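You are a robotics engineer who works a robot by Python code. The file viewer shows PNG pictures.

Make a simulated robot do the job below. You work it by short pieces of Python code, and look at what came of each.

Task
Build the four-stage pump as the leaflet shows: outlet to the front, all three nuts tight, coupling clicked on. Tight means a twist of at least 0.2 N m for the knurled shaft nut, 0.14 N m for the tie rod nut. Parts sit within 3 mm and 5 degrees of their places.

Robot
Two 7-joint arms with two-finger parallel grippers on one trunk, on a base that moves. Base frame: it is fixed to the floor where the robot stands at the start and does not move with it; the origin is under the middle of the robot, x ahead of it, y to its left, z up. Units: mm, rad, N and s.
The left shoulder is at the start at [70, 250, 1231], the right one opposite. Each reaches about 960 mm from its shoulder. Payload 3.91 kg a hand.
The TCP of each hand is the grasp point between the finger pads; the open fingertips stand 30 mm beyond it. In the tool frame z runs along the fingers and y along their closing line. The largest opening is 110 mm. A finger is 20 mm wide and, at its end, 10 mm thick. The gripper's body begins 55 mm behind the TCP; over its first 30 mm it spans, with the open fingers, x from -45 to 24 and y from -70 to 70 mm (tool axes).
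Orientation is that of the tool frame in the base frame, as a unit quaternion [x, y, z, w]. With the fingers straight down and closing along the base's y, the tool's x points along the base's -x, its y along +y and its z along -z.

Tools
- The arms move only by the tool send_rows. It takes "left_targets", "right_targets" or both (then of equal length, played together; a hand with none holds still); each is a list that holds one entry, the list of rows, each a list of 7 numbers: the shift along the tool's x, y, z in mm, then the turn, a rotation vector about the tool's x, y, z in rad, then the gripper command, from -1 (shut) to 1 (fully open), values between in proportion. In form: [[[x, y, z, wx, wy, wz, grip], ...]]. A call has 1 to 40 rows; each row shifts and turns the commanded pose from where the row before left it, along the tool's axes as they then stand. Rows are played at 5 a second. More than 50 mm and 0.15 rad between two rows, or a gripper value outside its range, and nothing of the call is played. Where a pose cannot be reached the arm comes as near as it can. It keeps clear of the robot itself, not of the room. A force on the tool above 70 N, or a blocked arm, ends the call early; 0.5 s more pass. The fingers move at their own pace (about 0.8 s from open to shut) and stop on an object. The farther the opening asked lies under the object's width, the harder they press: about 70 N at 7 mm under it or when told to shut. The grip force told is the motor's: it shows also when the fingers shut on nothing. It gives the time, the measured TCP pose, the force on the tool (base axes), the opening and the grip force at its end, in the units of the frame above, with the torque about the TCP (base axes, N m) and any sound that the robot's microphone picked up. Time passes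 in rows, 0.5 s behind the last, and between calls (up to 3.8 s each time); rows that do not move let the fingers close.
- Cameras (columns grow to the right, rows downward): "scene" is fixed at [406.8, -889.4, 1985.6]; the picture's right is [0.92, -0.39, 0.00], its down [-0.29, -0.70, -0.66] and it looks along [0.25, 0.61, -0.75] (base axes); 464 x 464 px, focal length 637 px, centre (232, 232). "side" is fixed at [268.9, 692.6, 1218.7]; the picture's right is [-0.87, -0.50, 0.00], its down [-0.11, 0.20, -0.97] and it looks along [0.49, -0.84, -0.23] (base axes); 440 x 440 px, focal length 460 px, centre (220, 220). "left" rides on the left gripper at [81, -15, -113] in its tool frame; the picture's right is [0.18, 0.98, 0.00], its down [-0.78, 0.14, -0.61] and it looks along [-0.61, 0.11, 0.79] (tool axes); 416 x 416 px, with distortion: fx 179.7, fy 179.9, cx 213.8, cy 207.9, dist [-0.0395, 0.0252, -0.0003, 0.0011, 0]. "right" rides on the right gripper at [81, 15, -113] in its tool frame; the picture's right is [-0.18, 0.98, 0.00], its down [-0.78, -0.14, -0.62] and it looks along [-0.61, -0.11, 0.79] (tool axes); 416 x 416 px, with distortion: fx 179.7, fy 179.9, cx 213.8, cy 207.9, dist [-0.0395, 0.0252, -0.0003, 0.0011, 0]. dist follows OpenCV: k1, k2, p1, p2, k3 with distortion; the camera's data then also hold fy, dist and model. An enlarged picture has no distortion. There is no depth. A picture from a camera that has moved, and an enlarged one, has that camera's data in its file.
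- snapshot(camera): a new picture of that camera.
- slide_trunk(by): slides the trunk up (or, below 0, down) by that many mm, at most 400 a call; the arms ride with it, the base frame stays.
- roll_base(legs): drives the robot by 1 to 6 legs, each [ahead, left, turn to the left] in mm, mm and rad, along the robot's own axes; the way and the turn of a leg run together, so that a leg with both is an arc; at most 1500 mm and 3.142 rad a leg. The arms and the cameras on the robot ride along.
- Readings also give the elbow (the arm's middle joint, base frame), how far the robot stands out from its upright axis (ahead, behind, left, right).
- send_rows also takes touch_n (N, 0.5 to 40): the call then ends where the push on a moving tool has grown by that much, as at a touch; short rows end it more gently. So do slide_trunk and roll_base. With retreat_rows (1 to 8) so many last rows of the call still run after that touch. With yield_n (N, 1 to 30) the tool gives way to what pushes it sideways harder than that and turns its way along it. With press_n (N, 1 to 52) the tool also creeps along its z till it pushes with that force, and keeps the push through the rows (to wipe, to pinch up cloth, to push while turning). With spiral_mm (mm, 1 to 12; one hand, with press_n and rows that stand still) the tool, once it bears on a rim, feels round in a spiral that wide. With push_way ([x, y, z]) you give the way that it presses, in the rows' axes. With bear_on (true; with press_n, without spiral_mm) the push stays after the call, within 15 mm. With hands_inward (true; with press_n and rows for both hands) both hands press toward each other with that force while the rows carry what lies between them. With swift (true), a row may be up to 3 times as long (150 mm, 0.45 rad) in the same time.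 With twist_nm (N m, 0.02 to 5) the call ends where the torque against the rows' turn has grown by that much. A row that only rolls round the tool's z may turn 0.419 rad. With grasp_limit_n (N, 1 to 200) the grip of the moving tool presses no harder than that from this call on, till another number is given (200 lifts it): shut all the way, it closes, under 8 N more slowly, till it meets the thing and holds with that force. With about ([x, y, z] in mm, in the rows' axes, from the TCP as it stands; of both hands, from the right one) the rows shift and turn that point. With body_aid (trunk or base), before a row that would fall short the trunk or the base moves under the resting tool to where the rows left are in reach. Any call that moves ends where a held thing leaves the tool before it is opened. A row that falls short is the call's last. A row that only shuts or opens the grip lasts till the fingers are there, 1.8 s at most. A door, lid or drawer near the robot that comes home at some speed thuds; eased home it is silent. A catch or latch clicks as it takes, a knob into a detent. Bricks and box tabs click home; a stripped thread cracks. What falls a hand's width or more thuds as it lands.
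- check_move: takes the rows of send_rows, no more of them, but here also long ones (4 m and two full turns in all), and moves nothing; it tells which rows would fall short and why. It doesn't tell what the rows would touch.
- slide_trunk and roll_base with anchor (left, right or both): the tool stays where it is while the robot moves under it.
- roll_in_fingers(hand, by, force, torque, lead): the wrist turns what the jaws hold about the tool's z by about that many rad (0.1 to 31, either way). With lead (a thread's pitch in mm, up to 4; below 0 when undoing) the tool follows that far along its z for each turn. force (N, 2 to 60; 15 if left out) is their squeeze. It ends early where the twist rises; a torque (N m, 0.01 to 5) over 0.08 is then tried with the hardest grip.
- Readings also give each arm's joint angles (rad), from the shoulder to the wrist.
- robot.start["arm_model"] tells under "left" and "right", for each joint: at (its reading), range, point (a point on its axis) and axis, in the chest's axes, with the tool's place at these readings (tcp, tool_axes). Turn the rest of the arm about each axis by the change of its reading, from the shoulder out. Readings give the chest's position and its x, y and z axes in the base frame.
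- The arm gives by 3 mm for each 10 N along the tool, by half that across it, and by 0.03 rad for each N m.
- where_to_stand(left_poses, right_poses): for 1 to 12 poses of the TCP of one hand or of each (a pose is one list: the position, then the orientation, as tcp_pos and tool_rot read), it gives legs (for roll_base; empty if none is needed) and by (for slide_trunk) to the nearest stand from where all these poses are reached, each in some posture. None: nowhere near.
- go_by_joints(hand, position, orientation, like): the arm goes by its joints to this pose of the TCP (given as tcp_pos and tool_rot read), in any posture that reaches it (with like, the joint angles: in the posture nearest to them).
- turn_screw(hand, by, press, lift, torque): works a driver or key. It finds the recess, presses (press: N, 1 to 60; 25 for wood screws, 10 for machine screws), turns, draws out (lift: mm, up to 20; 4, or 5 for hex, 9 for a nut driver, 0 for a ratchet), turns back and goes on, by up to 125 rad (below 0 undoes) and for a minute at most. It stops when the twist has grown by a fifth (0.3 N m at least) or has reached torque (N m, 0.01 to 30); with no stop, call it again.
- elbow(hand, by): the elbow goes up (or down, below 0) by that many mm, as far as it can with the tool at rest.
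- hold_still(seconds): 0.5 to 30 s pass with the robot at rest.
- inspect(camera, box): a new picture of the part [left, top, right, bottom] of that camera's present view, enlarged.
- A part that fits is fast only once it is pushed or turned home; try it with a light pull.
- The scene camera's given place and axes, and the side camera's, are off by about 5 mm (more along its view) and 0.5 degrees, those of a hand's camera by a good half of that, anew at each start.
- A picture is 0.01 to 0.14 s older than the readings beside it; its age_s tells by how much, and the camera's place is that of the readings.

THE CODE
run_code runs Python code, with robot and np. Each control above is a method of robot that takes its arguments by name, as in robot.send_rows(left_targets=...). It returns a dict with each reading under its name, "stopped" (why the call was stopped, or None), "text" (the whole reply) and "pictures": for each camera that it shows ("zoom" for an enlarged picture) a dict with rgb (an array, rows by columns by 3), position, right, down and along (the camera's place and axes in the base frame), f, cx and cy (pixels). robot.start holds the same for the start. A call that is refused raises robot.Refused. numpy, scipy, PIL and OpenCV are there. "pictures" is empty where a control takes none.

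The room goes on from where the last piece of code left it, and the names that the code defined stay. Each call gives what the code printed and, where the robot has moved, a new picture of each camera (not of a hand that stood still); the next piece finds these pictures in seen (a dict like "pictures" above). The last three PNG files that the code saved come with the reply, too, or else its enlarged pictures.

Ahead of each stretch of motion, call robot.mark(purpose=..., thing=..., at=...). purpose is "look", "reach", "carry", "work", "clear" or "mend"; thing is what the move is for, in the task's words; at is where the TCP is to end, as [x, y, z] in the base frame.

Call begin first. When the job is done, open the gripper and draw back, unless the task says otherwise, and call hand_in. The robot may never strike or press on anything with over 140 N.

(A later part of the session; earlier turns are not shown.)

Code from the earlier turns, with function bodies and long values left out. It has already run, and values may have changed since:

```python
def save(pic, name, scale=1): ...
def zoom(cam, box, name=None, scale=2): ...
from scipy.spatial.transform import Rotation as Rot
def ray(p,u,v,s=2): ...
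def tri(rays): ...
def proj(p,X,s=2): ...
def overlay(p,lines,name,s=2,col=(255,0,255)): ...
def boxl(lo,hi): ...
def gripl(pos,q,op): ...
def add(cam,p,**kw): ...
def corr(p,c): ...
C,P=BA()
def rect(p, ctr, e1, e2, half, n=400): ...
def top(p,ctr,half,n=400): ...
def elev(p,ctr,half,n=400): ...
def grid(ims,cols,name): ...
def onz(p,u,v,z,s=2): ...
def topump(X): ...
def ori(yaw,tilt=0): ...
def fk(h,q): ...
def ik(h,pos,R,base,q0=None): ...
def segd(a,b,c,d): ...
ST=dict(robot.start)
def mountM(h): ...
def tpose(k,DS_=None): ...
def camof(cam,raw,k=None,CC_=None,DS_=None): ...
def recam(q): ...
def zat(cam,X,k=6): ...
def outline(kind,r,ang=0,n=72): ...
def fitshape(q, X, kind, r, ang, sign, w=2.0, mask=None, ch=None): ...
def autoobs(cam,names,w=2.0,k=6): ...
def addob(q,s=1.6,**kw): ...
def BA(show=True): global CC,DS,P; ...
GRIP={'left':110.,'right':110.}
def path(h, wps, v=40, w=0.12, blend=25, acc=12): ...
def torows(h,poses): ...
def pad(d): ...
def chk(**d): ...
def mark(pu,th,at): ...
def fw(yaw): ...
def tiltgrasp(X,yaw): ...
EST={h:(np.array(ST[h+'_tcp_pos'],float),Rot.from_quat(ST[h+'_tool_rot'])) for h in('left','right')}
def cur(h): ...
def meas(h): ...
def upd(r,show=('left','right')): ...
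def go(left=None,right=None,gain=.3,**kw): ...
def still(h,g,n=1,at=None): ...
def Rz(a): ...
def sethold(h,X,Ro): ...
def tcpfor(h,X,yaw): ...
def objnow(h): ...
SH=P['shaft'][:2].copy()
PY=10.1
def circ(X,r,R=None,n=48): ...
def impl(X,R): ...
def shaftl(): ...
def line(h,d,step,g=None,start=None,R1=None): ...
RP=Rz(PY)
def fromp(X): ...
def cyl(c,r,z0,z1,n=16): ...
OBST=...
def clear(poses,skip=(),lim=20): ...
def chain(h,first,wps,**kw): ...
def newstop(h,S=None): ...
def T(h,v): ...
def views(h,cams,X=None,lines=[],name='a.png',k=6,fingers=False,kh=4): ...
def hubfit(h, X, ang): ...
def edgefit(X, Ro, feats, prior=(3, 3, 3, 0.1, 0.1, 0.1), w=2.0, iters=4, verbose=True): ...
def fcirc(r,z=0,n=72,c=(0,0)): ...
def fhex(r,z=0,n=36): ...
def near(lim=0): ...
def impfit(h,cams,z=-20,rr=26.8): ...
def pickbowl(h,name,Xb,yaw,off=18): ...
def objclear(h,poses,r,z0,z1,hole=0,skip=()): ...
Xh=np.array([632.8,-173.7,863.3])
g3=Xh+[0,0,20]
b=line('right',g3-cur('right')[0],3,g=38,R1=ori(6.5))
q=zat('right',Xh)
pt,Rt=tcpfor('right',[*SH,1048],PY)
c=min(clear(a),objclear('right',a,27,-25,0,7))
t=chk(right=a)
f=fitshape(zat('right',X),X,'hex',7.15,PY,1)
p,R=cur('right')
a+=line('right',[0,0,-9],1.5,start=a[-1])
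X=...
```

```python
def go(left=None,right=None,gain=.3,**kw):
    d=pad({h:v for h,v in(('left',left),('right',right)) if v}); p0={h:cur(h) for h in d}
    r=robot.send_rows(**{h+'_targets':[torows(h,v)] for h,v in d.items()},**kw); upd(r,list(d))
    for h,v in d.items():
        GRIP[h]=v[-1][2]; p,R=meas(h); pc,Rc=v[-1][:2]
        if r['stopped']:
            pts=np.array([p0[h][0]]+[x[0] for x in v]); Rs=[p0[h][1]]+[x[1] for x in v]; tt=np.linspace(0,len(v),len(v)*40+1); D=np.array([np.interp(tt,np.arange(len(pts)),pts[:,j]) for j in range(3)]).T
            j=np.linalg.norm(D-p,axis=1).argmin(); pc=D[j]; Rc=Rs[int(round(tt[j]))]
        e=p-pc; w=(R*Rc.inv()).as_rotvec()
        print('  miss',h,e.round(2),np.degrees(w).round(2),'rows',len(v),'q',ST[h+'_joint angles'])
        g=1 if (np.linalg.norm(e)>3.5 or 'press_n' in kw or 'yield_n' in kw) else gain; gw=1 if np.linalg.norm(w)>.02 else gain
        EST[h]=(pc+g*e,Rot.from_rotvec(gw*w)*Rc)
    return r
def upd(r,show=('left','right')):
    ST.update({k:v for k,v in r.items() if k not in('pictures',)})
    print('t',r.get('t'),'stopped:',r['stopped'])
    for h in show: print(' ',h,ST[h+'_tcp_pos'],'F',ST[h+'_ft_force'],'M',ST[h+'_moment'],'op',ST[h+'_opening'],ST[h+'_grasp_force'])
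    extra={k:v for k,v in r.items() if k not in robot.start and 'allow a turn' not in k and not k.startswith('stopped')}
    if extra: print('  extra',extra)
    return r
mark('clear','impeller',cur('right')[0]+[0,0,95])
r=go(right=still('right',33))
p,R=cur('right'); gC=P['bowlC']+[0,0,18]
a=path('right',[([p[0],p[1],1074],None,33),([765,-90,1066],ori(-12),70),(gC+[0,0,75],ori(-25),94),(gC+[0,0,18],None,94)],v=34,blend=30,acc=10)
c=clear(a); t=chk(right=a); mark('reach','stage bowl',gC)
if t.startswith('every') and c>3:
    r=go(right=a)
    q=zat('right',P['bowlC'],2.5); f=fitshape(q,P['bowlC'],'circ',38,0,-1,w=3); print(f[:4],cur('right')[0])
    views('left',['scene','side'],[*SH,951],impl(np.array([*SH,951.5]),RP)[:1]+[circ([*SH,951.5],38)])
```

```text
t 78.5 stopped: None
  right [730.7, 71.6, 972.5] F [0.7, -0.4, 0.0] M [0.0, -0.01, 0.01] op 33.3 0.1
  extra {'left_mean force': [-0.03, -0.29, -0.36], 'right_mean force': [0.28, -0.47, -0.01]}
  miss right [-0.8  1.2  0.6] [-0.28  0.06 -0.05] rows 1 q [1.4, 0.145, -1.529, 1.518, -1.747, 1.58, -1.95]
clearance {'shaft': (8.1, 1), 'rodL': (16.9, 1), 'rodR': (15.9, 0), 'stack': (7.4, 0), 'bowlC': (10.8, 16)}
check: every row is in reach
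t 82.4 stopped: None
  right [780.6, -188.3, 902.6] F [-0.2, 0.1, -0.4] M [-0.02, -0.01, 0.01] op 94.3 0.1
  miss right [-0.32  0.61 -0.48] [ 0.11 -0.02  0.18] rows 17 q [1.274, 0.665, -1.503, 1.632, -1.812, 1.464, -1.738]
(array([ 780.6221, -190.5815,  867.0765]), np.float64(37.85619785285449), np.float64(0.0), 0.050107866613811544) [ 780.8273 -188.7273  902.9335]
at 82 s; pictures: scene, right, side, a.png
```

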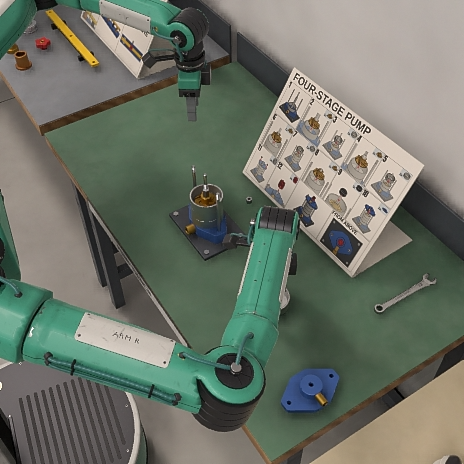

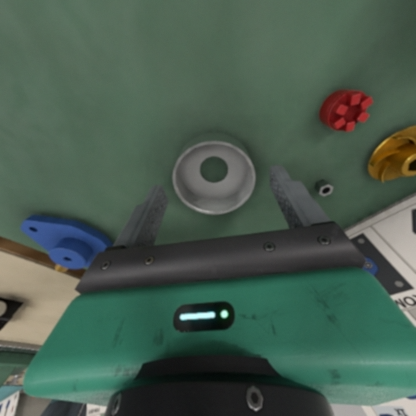

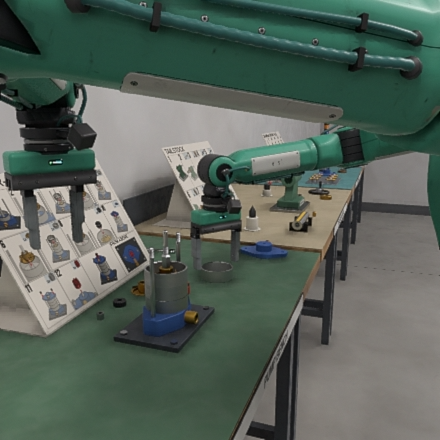

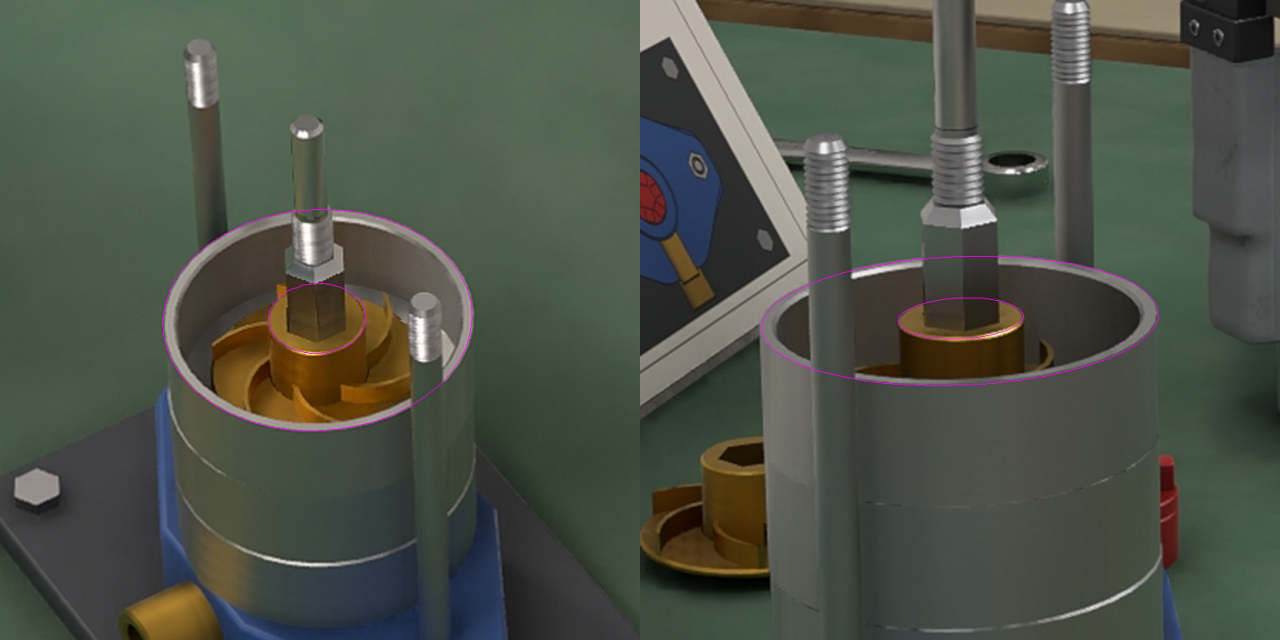

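```python
pickbowl('right','bowlC',f[0],-25)
p,R=cur('right'); pt,Rt=tcpfor('right',[SH[0]-1.2,SH[1]-.7,983],-25)
a=path('right',[(p+[0,0,60],None,0),([p[0]-10,p[1]+80,1085],Rt,0),([pt[0],pt[1],1090],None,0),(pt,None,0)],v=32,blend=22,acc=7)
c=objclear('right',a,38,-28,0,16); clear([(x,Q,76) for x,Q,g in a]); t=chk(right=a); mark('carry','stage bowl',pt)
if t.startswith('every') and c>3:
    r=go(right=a); X,Ro=objnow('right'); print(X)
    print(fitshape(zat('right',X,2.5),X,'circ',38,0,-1)[:4])
    grid([elev(zat(c,[*SH,960],k),[*SH,960],45,630) for c,k in(('side',6),('left',4),('right',3))],3,'b.png')
```

```text
t 84.3 stopped: None
  right [781.7, -190.6, 884.9] F [0.4, 0.1, 0.5] M [-0.05, 0.01, 0.01] op 74.9 35.1
  miss right [ 1.08 -0.02 -0.18] [-0.09  0.14  0.18] rows 4 q [1.251, 0.66, -1.515, 1.611, -1.831, 1.44, -1.745]
(array([ 780.1831, -190.4496,  867.0765]), np.float64(37.87512547647117), np.float64(0.0), 0.054835277797534415)
held [ 0.74 -0.18 17.95]
part clearance {'shaft': (6.5, 17), 'rodL': (10.4, 16), 'rodR': (9.4, 16), 'stack': (3.5, 19)}
clearance {'rodL': (13.9, 19), 'rodR': (14.0, 19), 'stack': (19.4, 19)}
check: every row is in reach
t 88.8 stopped: None
  right [733.7, 71.2, 999.6] F [-0.4, -0.4, -1.5] M [0.02, 0.01, 0.03] op 74.9 34.6
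  miss right [ 0.84  0.46 -1.35] [-0.17  0.12  0.12] rows 20 q [1.428, 0.145, -1.491, 1.52, -1.717, 1.623, -1.342]
[732.3365  70.999  982.5963]
(array([732.3464,  71.0238, 982.5963]), np.float64(37.89008352456871), np.float64(0.0), 0.06451488890972688)
at 89 s; pictures: scene, right, side, b.png
```

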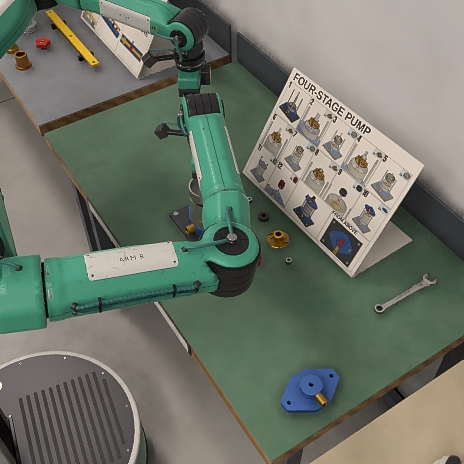

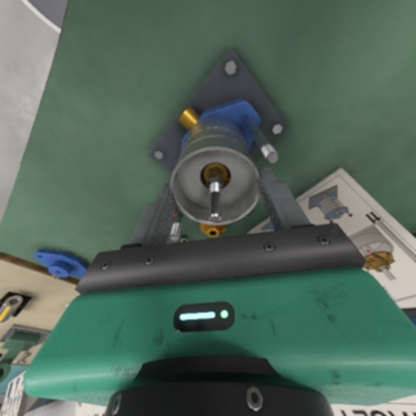

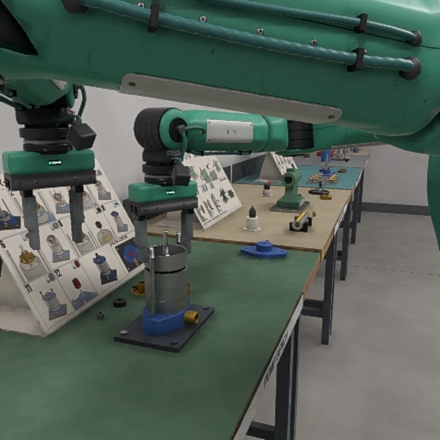

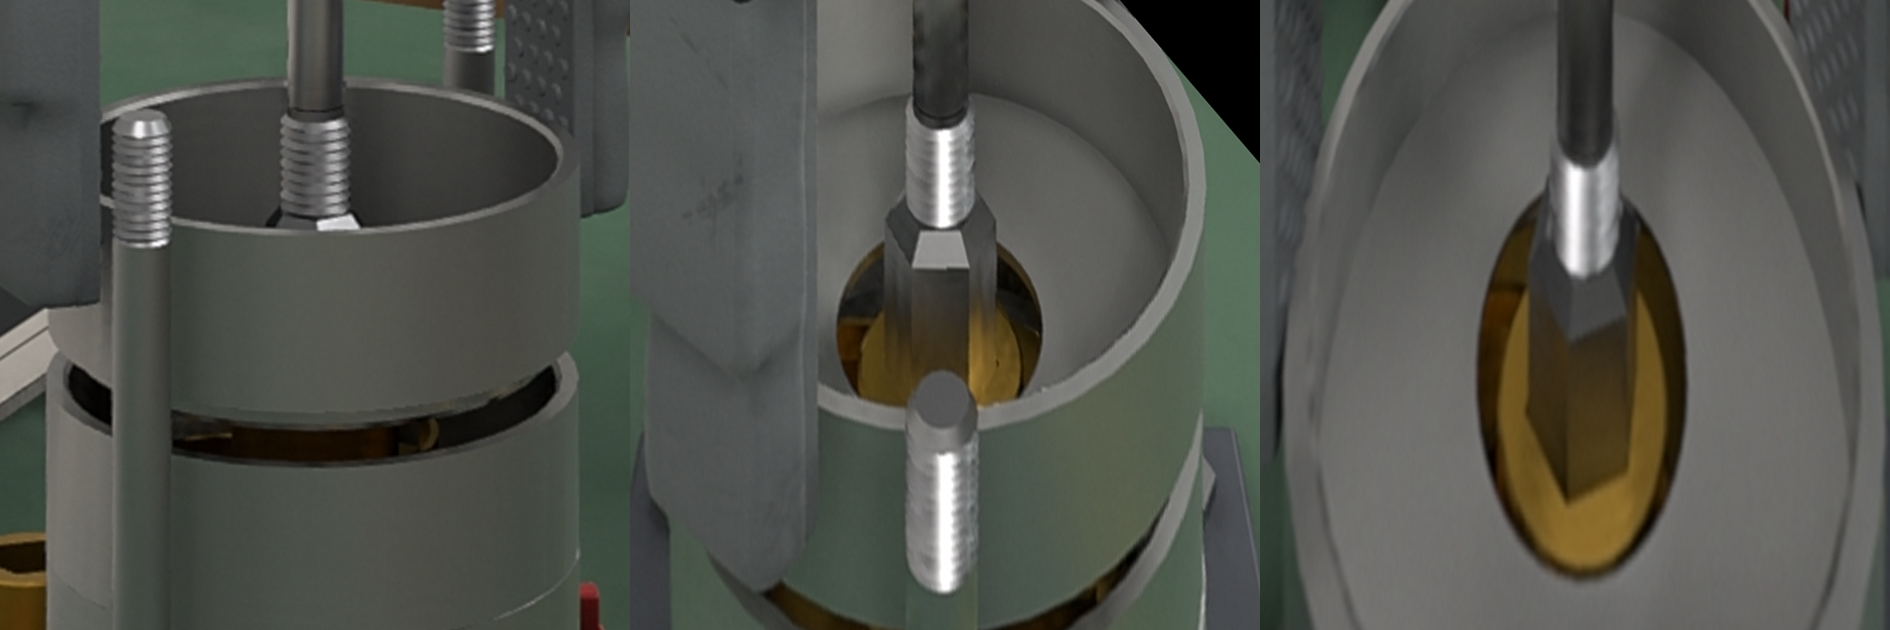

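```python
a=line('right',[0,0,-2],4); a+=line('right',[0,0,-9],1.5,start=a[-1])
r=go(right=a,touch_n=8); X,_=objnow('right'); print(X)
if r['stopped'] and abs(X[2]-976)<1.6:
    OBST['stack']=cyl(SH,37,876,976,48)
    mark('clear','stage bowl',cur('right')[0]+[0,0,75])
    r=go(right=still('right',86))
    p,R=cur('right'); g2=P['imp2']+[-.7,-1.3,20]
    a=path('right',[([p[0],p[1],1070],None,86),([845,-12,1062],ori(-7.4),50),(g2+[0,0,90],None,42),(g2+[0,0,14],None,42)],v=30,blend=26,acc=10)
    c=clear(a); t=chk(right=a); mark('reach','impeller',g2)
    if t.startswith('every') and c>3:
        r=go(right=a)
        Xh,ang=hubfit('right',P['imp2'],-7.4); print(cur('right')[0])
views('left',['scene','side'],[*SH,960],[circ([*SH,976],38)])
```

```text
t 90.5 stopped: None
  right [733.5, 71.9, 992.4] F [0.6, 0.5, 3.5] M [-0.01, 0.07, 0.01] op 74.9 35.1
  miss right [0.39 1.02 2.86] [-0.01  0.06  0.09] rows 7 q [1.417, 0.143, -1.497, 1.515, -1.728, 1.611, -1.344]
[732.4477  71.3043 972.4536]
at 90 s; pictures: scene, right, side, a.png
```

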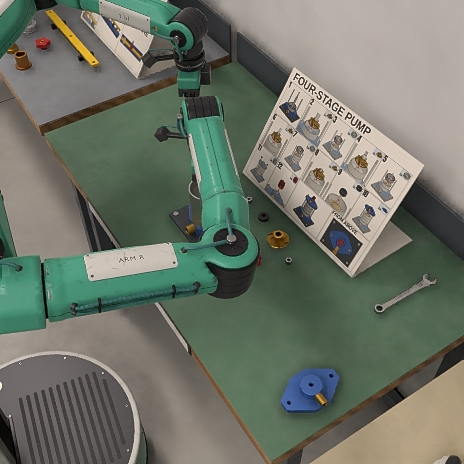

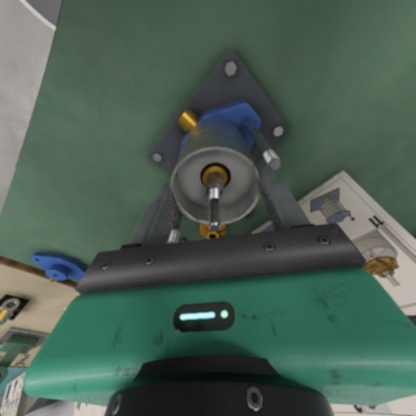

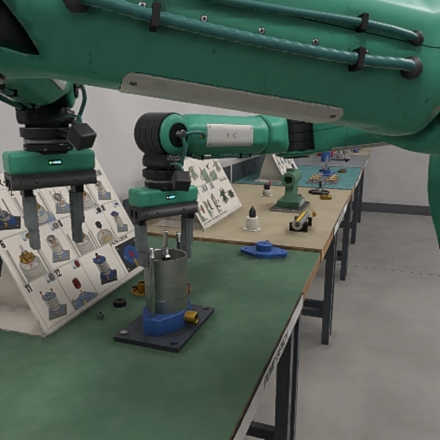

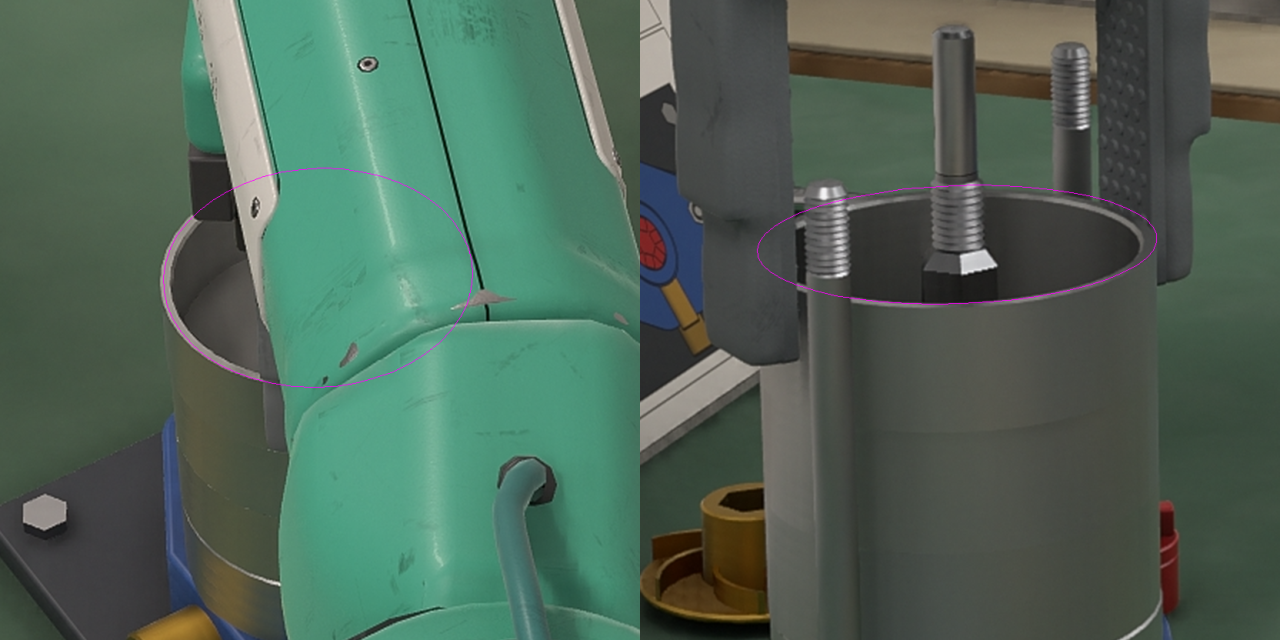

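```python
OBST['stack']=cyl(SH,37,876,976,48)
mark('clear','stage bowl',cur('right')[0]+[0,0,75])
r=go(right=still('right',86))
p,R=cur('right'); g2=P['imp2']+[-.7,-1.3,20]
a=path('right',[([p[0],p[1],1070],None,86),([845,-12,1062],ori(-7.4),50),(g2+[0,0,90],None,42),(g2+[0,0,14],None,42)],v=30,blend=26,acc=10)
c=clear(a); t=chk(right=a); mark('reach','impeller',g2)
if t.startswith('every') and c>3:
    r=go(right=a)
    Xh,ang=hubfit('right',P['imp2'],-7.4); print(cur('right')[0])
views('left',['scene','side'],[*SH,950],[circ([*SH,975.5],38)])
```

```text
t 91.8 stopped: None
  right [734.8, 73.4, 993.0] F [0.0, -0.9, -0.1] M [0.03, 0.02, 0.05] op 85.5 0.1
  extra {'left_mean force': [0.11, 0.07, 0.27], 'right_mean force': [-0.32, 0.5, -0.24]}
  miss right [1.57 2.22 2.6 ] [-0.12  0.07  0.06] rows 1 q [1.419, 0.141, -1.497, 1.513, -1.726, 1.613, -1.344]
clearance {'rodL': (14.6, 0), 'rodR': (13.3, 0), 'stack': (3.8, 0), 'imp2': (8.7, 15)}
check: every row is in reach
t 95.4 stopped: None
  right [868.9, -33.5, 894.1] F [0.2, -0.3, 0.1] M [-0.04, -0.03, 0.02] op 41.8 0.2
  miss right [-1.39 -1.22 -3.46] [-0.14 -0.45 -0.28] rows 16 q [1.332, 0.208, -1.548, 1.114, -1.78, 1.438, -2.091]
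  hub [869.95 -31.74 863.56] 7.095 -7.5 0.011 -> [871.02 -32.03 861.71]
  hub [871.02 -32.03 861.71] 7.19 -7.5 0.01 -> [871.02 -32.03 861.71]
[868.9 -33.5 894.1]
at 95 s; pictures: scene, right, side, a.png
```

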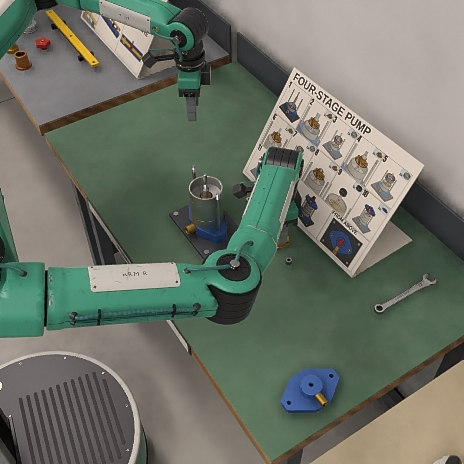

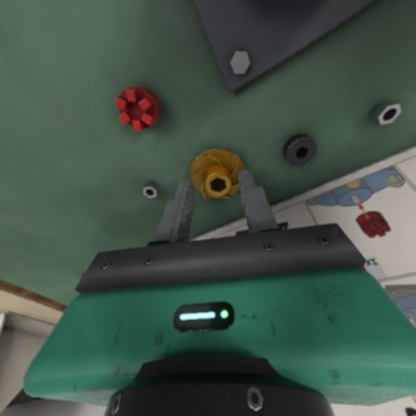

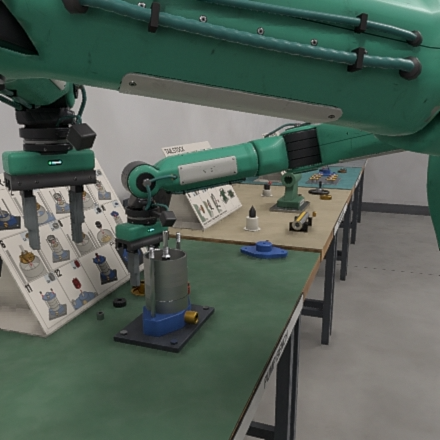

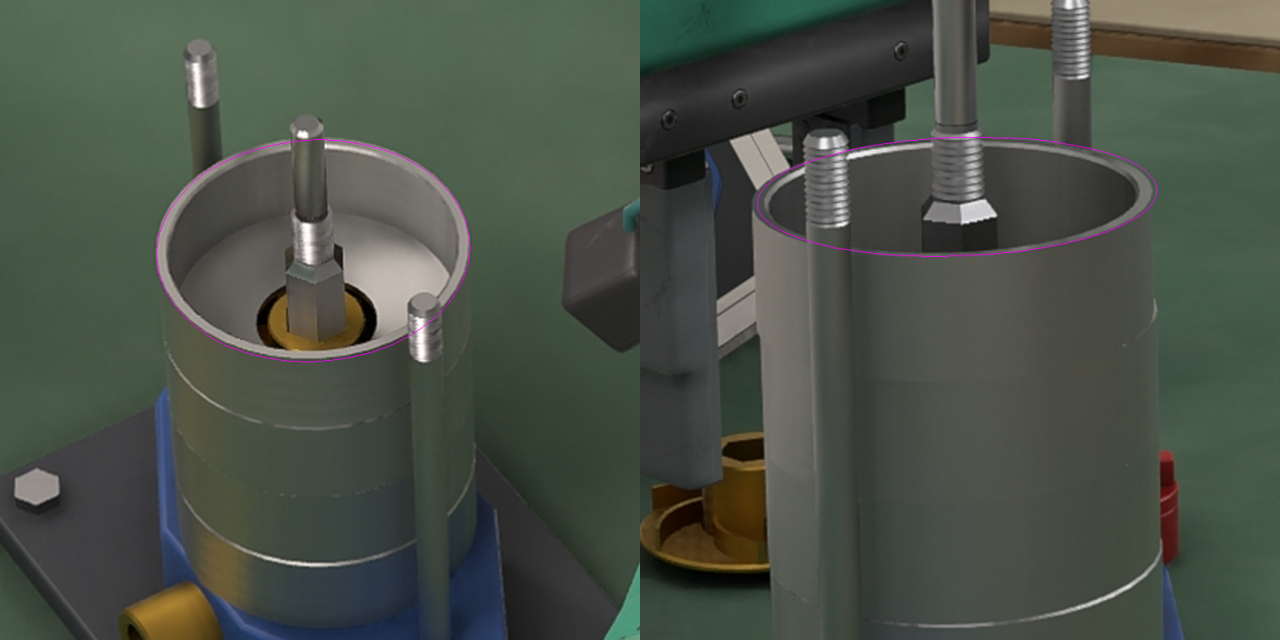

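```python
Xh=np.array([870.3,-31.8,863.0]); g2=Xh+[0,0,20]
b=line('right',g2-cur('right')[0],6,g=38,R1=ori(-7.5)); b+=still('right',0,1,b[-1])
r=go(right=b,grasp_limit_n=45)
q=zat('right',Xh); f=fitshape(q,Xh,'hex',7.2,-7.5,1); print(f[:4])
assert 19.5<ST['right_opening']<25
sethold('right',f[0],Rz(f[2])); del OBST['imp2']
p,R=cur('right'); pt,Rt=tcpfor('right',[SH[0]-.9,SH[1]-.4,1048],PY)
a=path('right',[(p+[0,0,70],None,0),([835,-5,pt[2]+12],Rt,0),(pt+[0,0,12],None,0),(pt,None,0)],v=34,blend=50,acc=11)
c=min(clear(a),objclear('right',a,27,-25,0,7)); t=chk(right=a); mark('carry','impeller',pt)
if t.startswith('every') and c>4:
    r=go(right=a)
    X,Ro=objnow('right'); f=fitshape(zat('right',X),X,'hex',7.15,PY,1); print(X,f[:4])
    for n in('rodL','rodR'): print(n,fitshape(zat('right',P[n]),P[n],'circ',2.7,0,-1)[0]-P[n])
    views('right',['side','left','right'],[*SH,1025],impl(X,Ro)+shaftl())
```

```text
t 97.1 stopped: None
  right [872.0, -33.9, 883.9] F [-0.9, 0.4, 1.2] M [0.03, 0.02, 0.02] op 21.2 41.2
  miss right [ 1.7 -2.1  0.9] [ 0.11 -0.01  0.05] rows 3 q [1.318, 0.195, -1.552, 1.084, -1.778, 1.426, -2.108]
(array([871.3506, -32.5765, 863.    ]), np.float64(7.125169394166408), np.float64(-7.420967075609548), 0.007781938782592595)
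held [-0.56 -0.09 20.27]
clearance {}
part clearance {'shaft': (5.9, 12)}
check: every row is in reach
t 100.2 stopped: None
  right [731.0, 70.5, 1068.5] F [-0.5, 0.1, -1.4] M [0.0, -0.05, 0.02] op 21.2 40.6
  miss right [-0.84 -0.65  0.23] [ 0.07  0.12 -0.28] rows 13 q [1.52, 0.147, -1.436, 1.539, -1.627, 1.691, -1.93]
[ 732.1322   70.9882 1048.0687] (array([ 732.1715,   71.0019, 1048.0687]), np.float64(7.1453085491749375), np.float64(9.94377049738519), 0.006502951710618528)
rodL [ 1.1127 -0.7016  0.    ]
rodR [ 1.4059 -0.4529  0.    ]
at 100 s; pictures: scene, right, side, a.png
```

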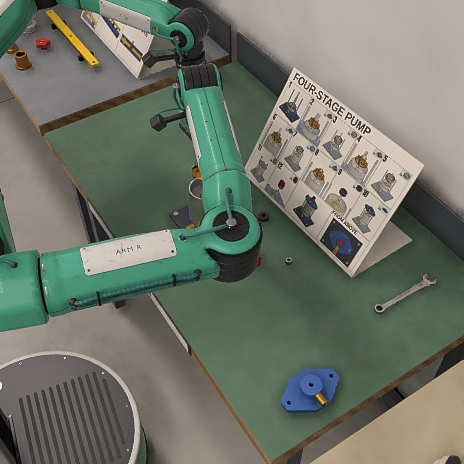

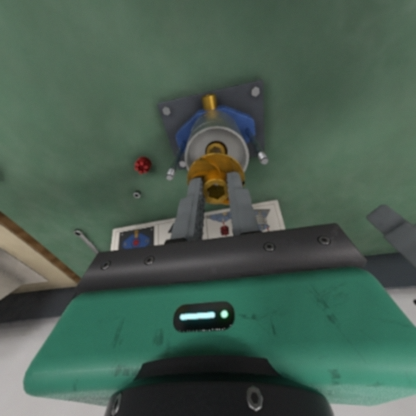

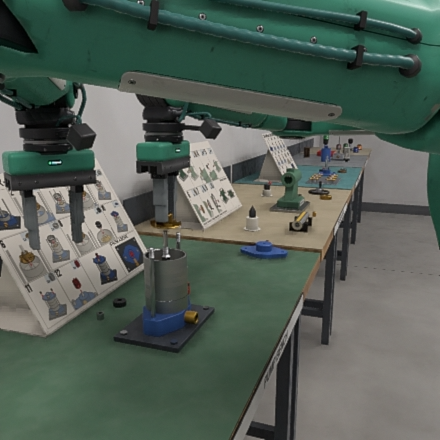

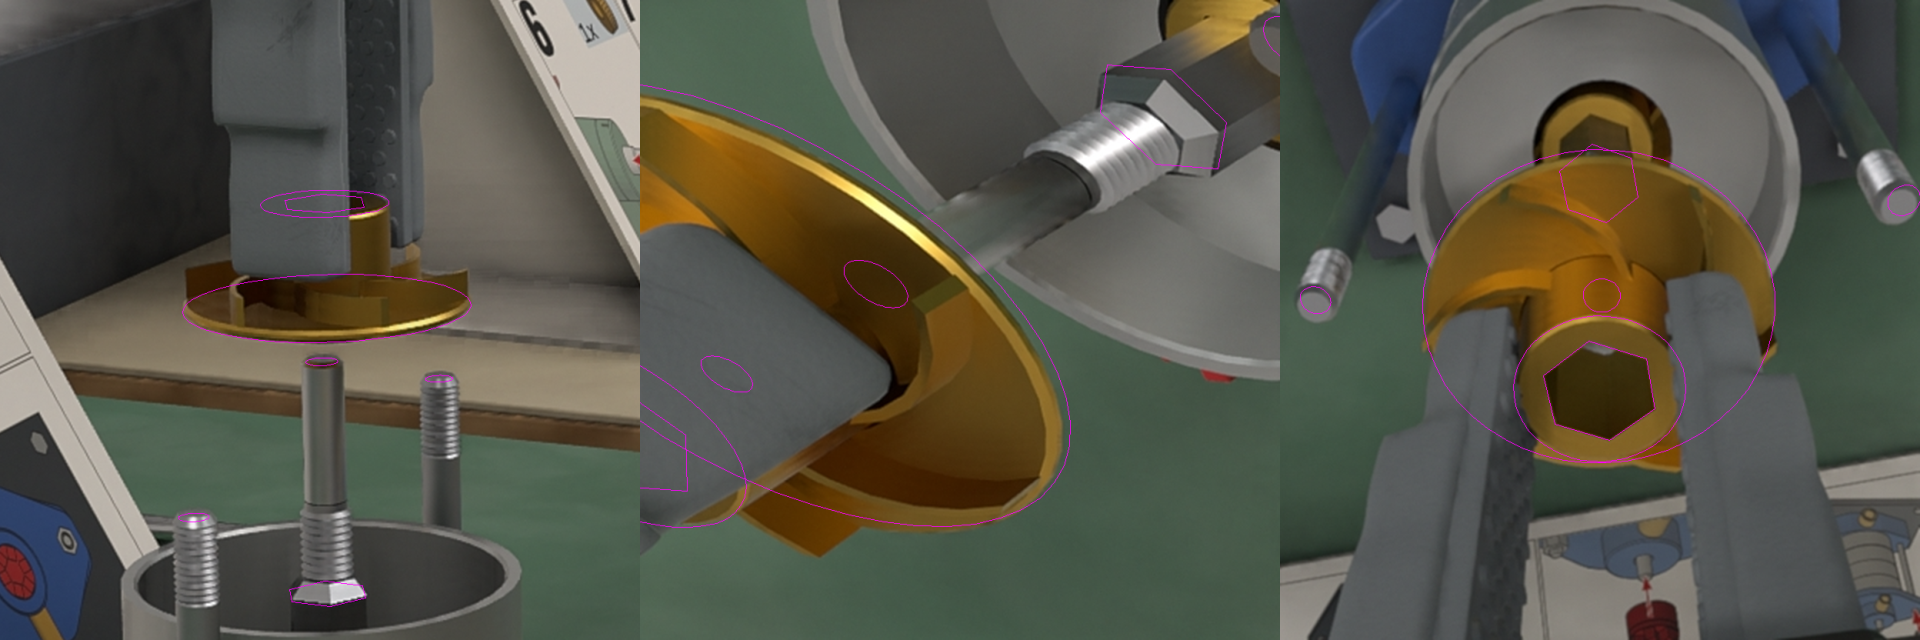

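```python
a=line('right',[1.3,-.1,-5],6); a+=line('right',[0,0,-63],5,start=a[-1]); a+=line('right',[0,0,-9],1.5,start=a[-1])
mark('carry','impeller',a[-1][0])
r=go(right=a,touch_n=5)
X,Ro=objnow('right'); print(X)
views('right',['side','right'],X,impl(X,Ro)[:1])
```

```text
t 104.8 stopped: stopped in row 20 (right hand): the force on the tool changed by as much as was asked; the commanded pose now lies on the row's line, as far along as the tool got
  right [732.7, 70.8, 996.2] F [-1.7, -1.3, 0.1] M [-0.03, 0.03, 0.05] op 21.2 40.6
  miss right [-0.18 -0.06 -0.01] [ 0.04  0.2  -0.08] rows 20 q [1.431, 0.148, -1.51, 1.522, -1.71, 1.6, -1.948]
[733.356   70.8746 975.9389]
at 105 s; pictures: scene, right, side, a.png
```

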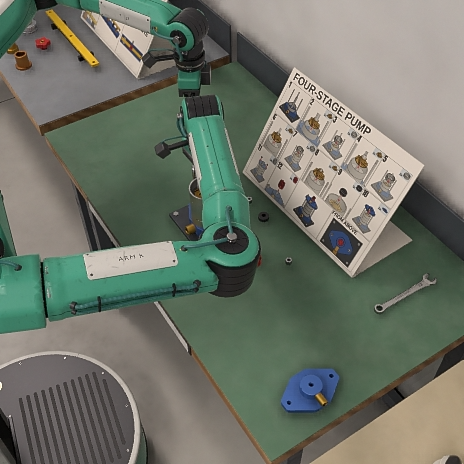

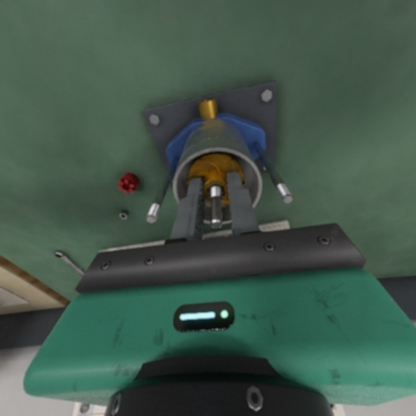

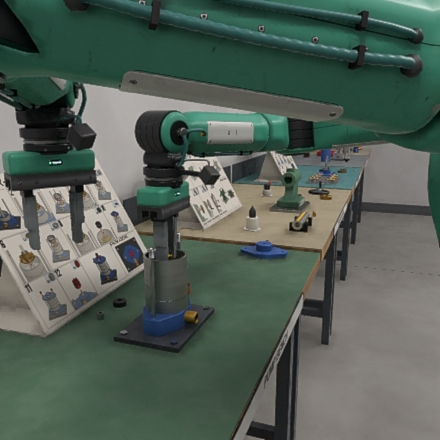

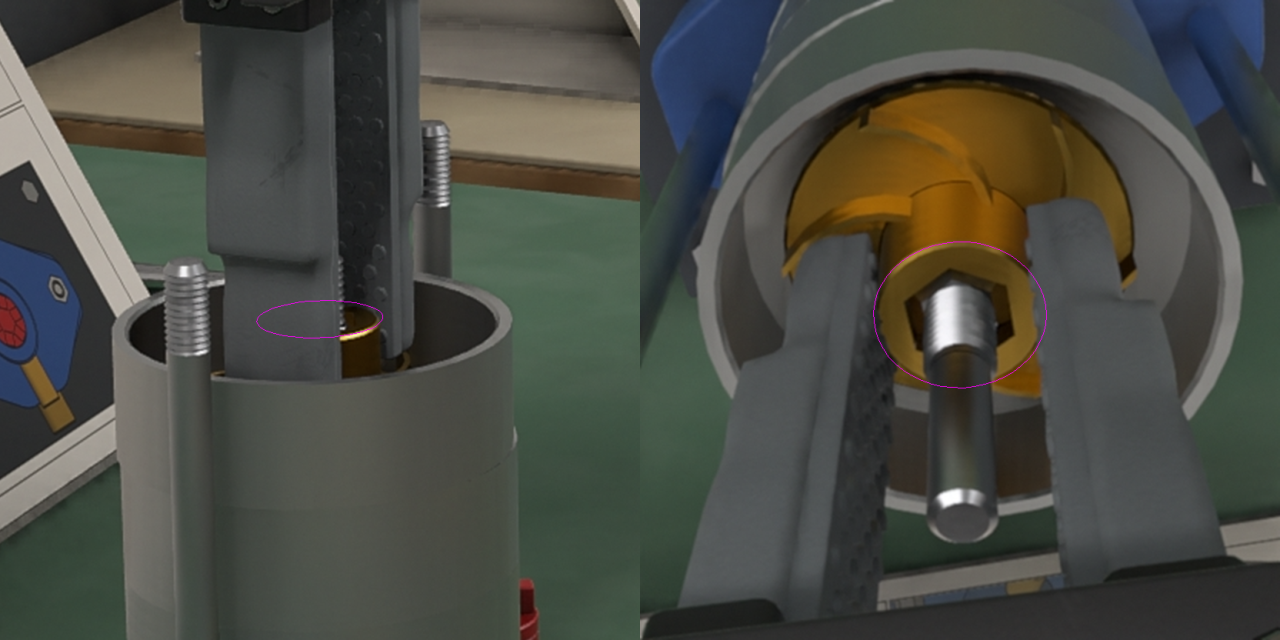

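```python
mark('clear','impeller',cur('right')[0]+[0,0,70])
r=go(right=still('right',33))
p,R=cur('right'); gH=P['head']+[0,-1.3,15]
b=path('right',[([p[0],p[1],1072],None,33),([745,-120,1062],ori(-20),50),(gH+[0,0,75],ori(-79.6),62),(gH+[0,0,24],None,62)],v=40,blend=28,acc=11)
gK=P['knurl']+[0,0,20.5]
a=still('left',46,6)+path('left',[([855,110,1050],ori(25),46),(gK+[0,0,100],ori(55),44),(gK+[0,0,15],None,44)],v=30,w=.14,blend=35,acc=10)
c=min(clear(a),clear(b)); t=chk(left=a,right=b); d=pad(dict(l=a,r=b)); print(min(np.linalg.norm(x[0]-y[0]) for x,y in zip(d['l'],d['r'])))
mark('reach','knurled shaft nut',gK)
if t.startswith('every') and c>3:
    r=go(left=a,right=b)
    f=fitshape(zat('left',P['knurl']),P['knurl'],'circ',5.25,0,1,w=3); print(f[:4],cur('left')[0])
    o,i=autoobs('right',['h1','h2'],3); print(cur('right')[0])
    views('left',['scene','left'],P['knurl'],[circ(P['knurl'],5.25)],fingers=True)
    views('left',['scene','side'],[*SH,975],[circ([*SH,975.7],38),circ([*SH,975.7],12)],'b.png')
```

```text
t 105.7 stopped: None
  right [733.0, 70.8, 996.2] F [0.7, 0.7, 0.4] M [0.0, -0.02, -0.02] op 33.6 0.0
  extra {'left_mean force': [-0.18, -0.04, 0.15], 'right_mean force': [-0.86, -0.38, 0.19]}
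  miss right [ 0.17 -0.04 -0.01] [-0.16 -0.34  0.06] rows 1 q [1.433, 0.148, -1.513, 1.525, -1.716, 1.6, -1.944]
clearance {'knurl': (10.5, 21)}
clearance {'shaft': (9.4, 0), 'rodL': (17.3, 0), 'rodR': (15.9, 0), 'stack': (8.2, 0), 'head': (12.4, 19)}
check: every row is in reach
200.05277947435155
t 111.2 stopped: None
  left [867.7, 48.7, 886.2] F [-0.5, 0.0, -0.2] M [0.0, 0.0, 0.01] op 44.6 0.0
  right [760.5, -408.1, 909.4] F [-1.1, -0.7, -0.1] M [0.0, -0.02, 0.0] op 62.3 0.1
  miss left [-1.35  1.94 -0.77] [ 0.15 -0.05  0.03] rows 22 q [1.506, 0.206, -1.906, 1.122, -1.478, 1.227, -1.269]
  miss right [-0.2   1.22 -2.04] [ 0.01 -0.16 -0.1 ] rows 22 q [1.227, 1.065, -1.443, 1.641, -1.754, 1.403, -1.171]
(array([869.1985,  45.1987, 851.4681]), np.float64(5.2947694937944485), np.float64(0.0), 0.006398092007714945) [868.643   47.3454 886.7377]
right h1 [-0.78 -3.57  0.  ] 4.46 0.0 0.016
right h2 [-0.58 -3.47  0.  ] 4.5 0.0 0.01
[ 760.6402 -408.9517  910.8253]
at 111 s; pictures: scene, right, left, side, a.png, b.png
```

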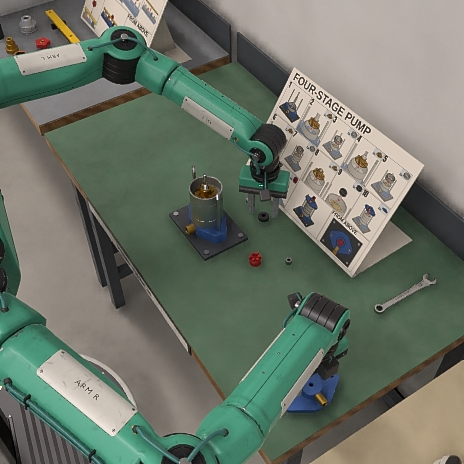

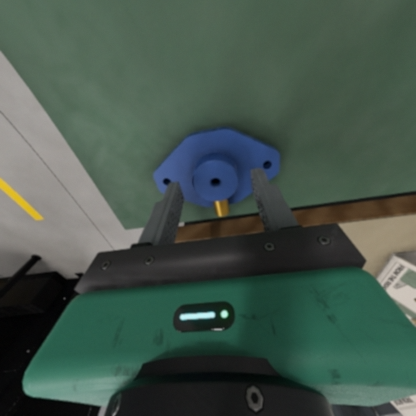

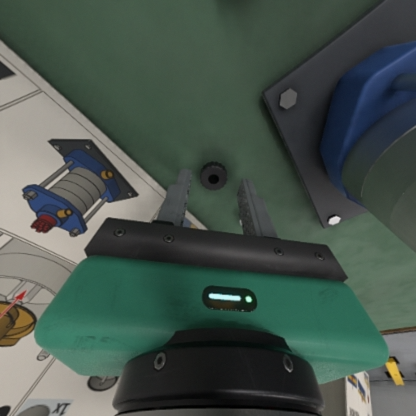

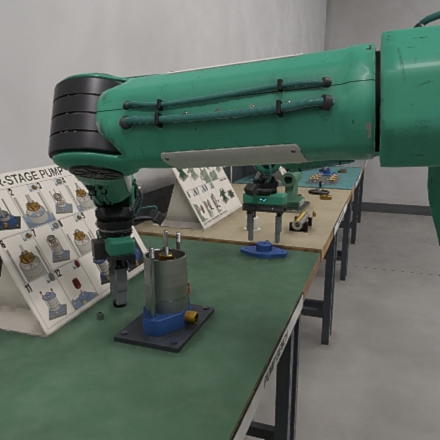

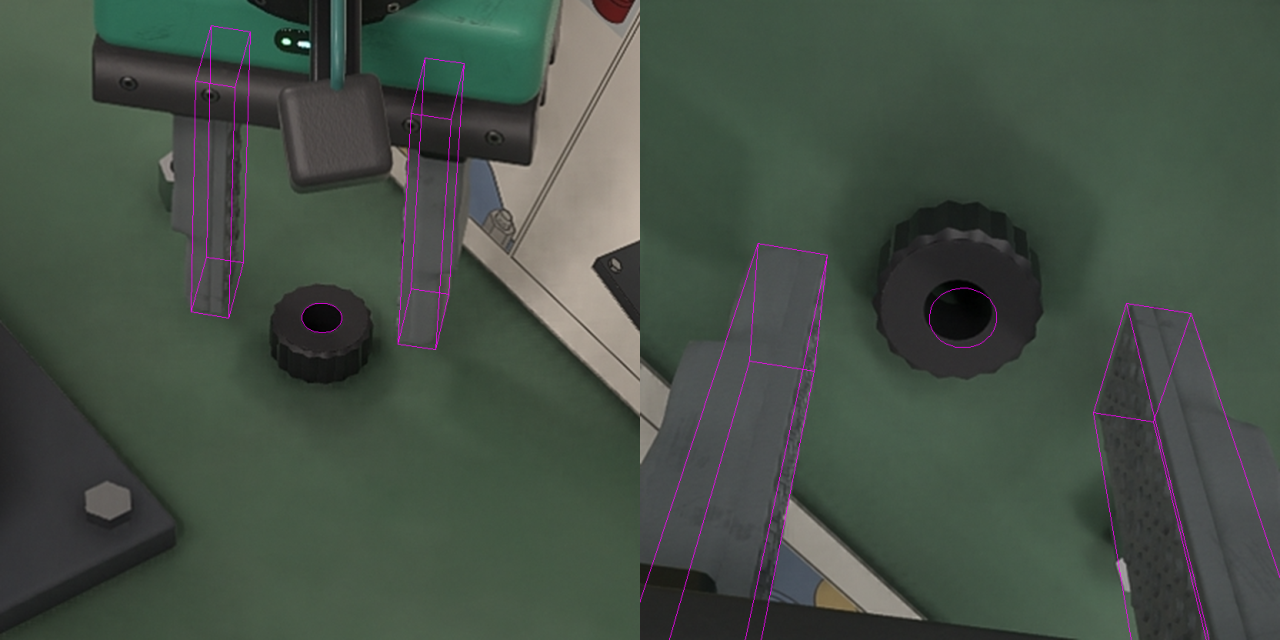

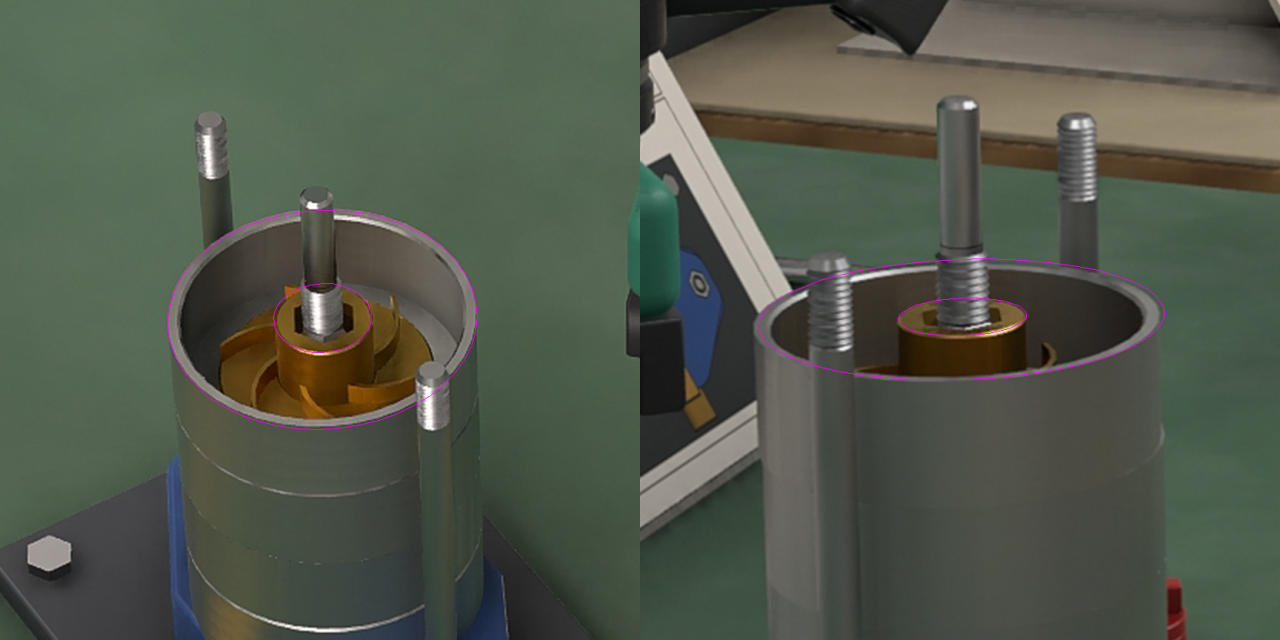

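```python
Xk=np.array([869.1,45.4,851.5]); gK=Xk+[0,0,20.5]
a=line('left',gK-cur('left')[0],5,g=38,R1=ori(55)); a+=still('left',0,1,a[-1])
r=go(left=a,grasp_limit_n=35)
f=fitshape(zat('left',Xk),Xk,'circ',5.25,0,1); print(f[:4])
assert 22<ST['left_opening']<28
sethold('left',f[0],Rz(55)); del OBST['knurl']
p,R=cur('left'); pt,Rt=tcpfor('left',[*SH,1034],100)
a=path('left',[(p+[0,0,70],None,0),([845,52,pt[2]+14],ori(75),0),(pt+[0,0,14],Rt,0),(pt,None,0)],v=32,blend=50,acc=10)
c=min(clear([(x,Q,26) for x,Q,g in a]),objclear('left',a,13.5,-12,0,0)); t=chk(left=a); mark('carry','knurled shaft nut',pt)
if t.startswith('every') and c>3:
    r=go(left=a)
    X,Ro=objnow('left'); f=fitshape(zat('left',X),X,'circ',5.25,0,1); print(X,f[:4])
    grid([elev(zat(c,[*SH,1022]),[*SH,1022],20,600) for c in('scene','side','left')],3,'b.png')
```

```text
t 113.1 stopped: None
  left [868.4, 47.3, 872.1] F [0.0, 0.2, 0.0] M [0.02, 0.02, -0.01] op 25.6 31.6
  miss left [-0.7  1.9  0.1] [-0.05  0.1  -0.08] rows 4 q [1.494, 0.188, -1.932, 1.094, -1.463, 1.199, -1.283]
(array([868.3365,  45.298 , 851.5   ]), np.float64(5.266401166305552), np.float64(0.0), 0.007610545542584967)
held [ 0.86  0.06 20.53]
clearance {'shaft': (11.4, 12)}
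part clearance {'shaft': (4.5, 12)}
check: every row is in reach
t 116.1 stopped: None
  left [732.7, 71.8, 1053.9] F [0.5, 0.1, -1.4] M [-0.02, 0.0, 0.01] op 25.6 30.8
  miss left [-0.51 -0.64 -0.63] [ 0.05 -0.17  0.  ] rows 13 q [1.862, 0.454, -1.904, 1.77, -1.351, 1.325, -0.152]
[ 733.1602   71.3896 1033.8109] (array([ 733.1578,   71.3707, 1033.8109]), np.float64(5.233464697658494), np.float64(0.0), 0.05545168900333752)
at 116 s; pictures: scene, left, side, b.png
```

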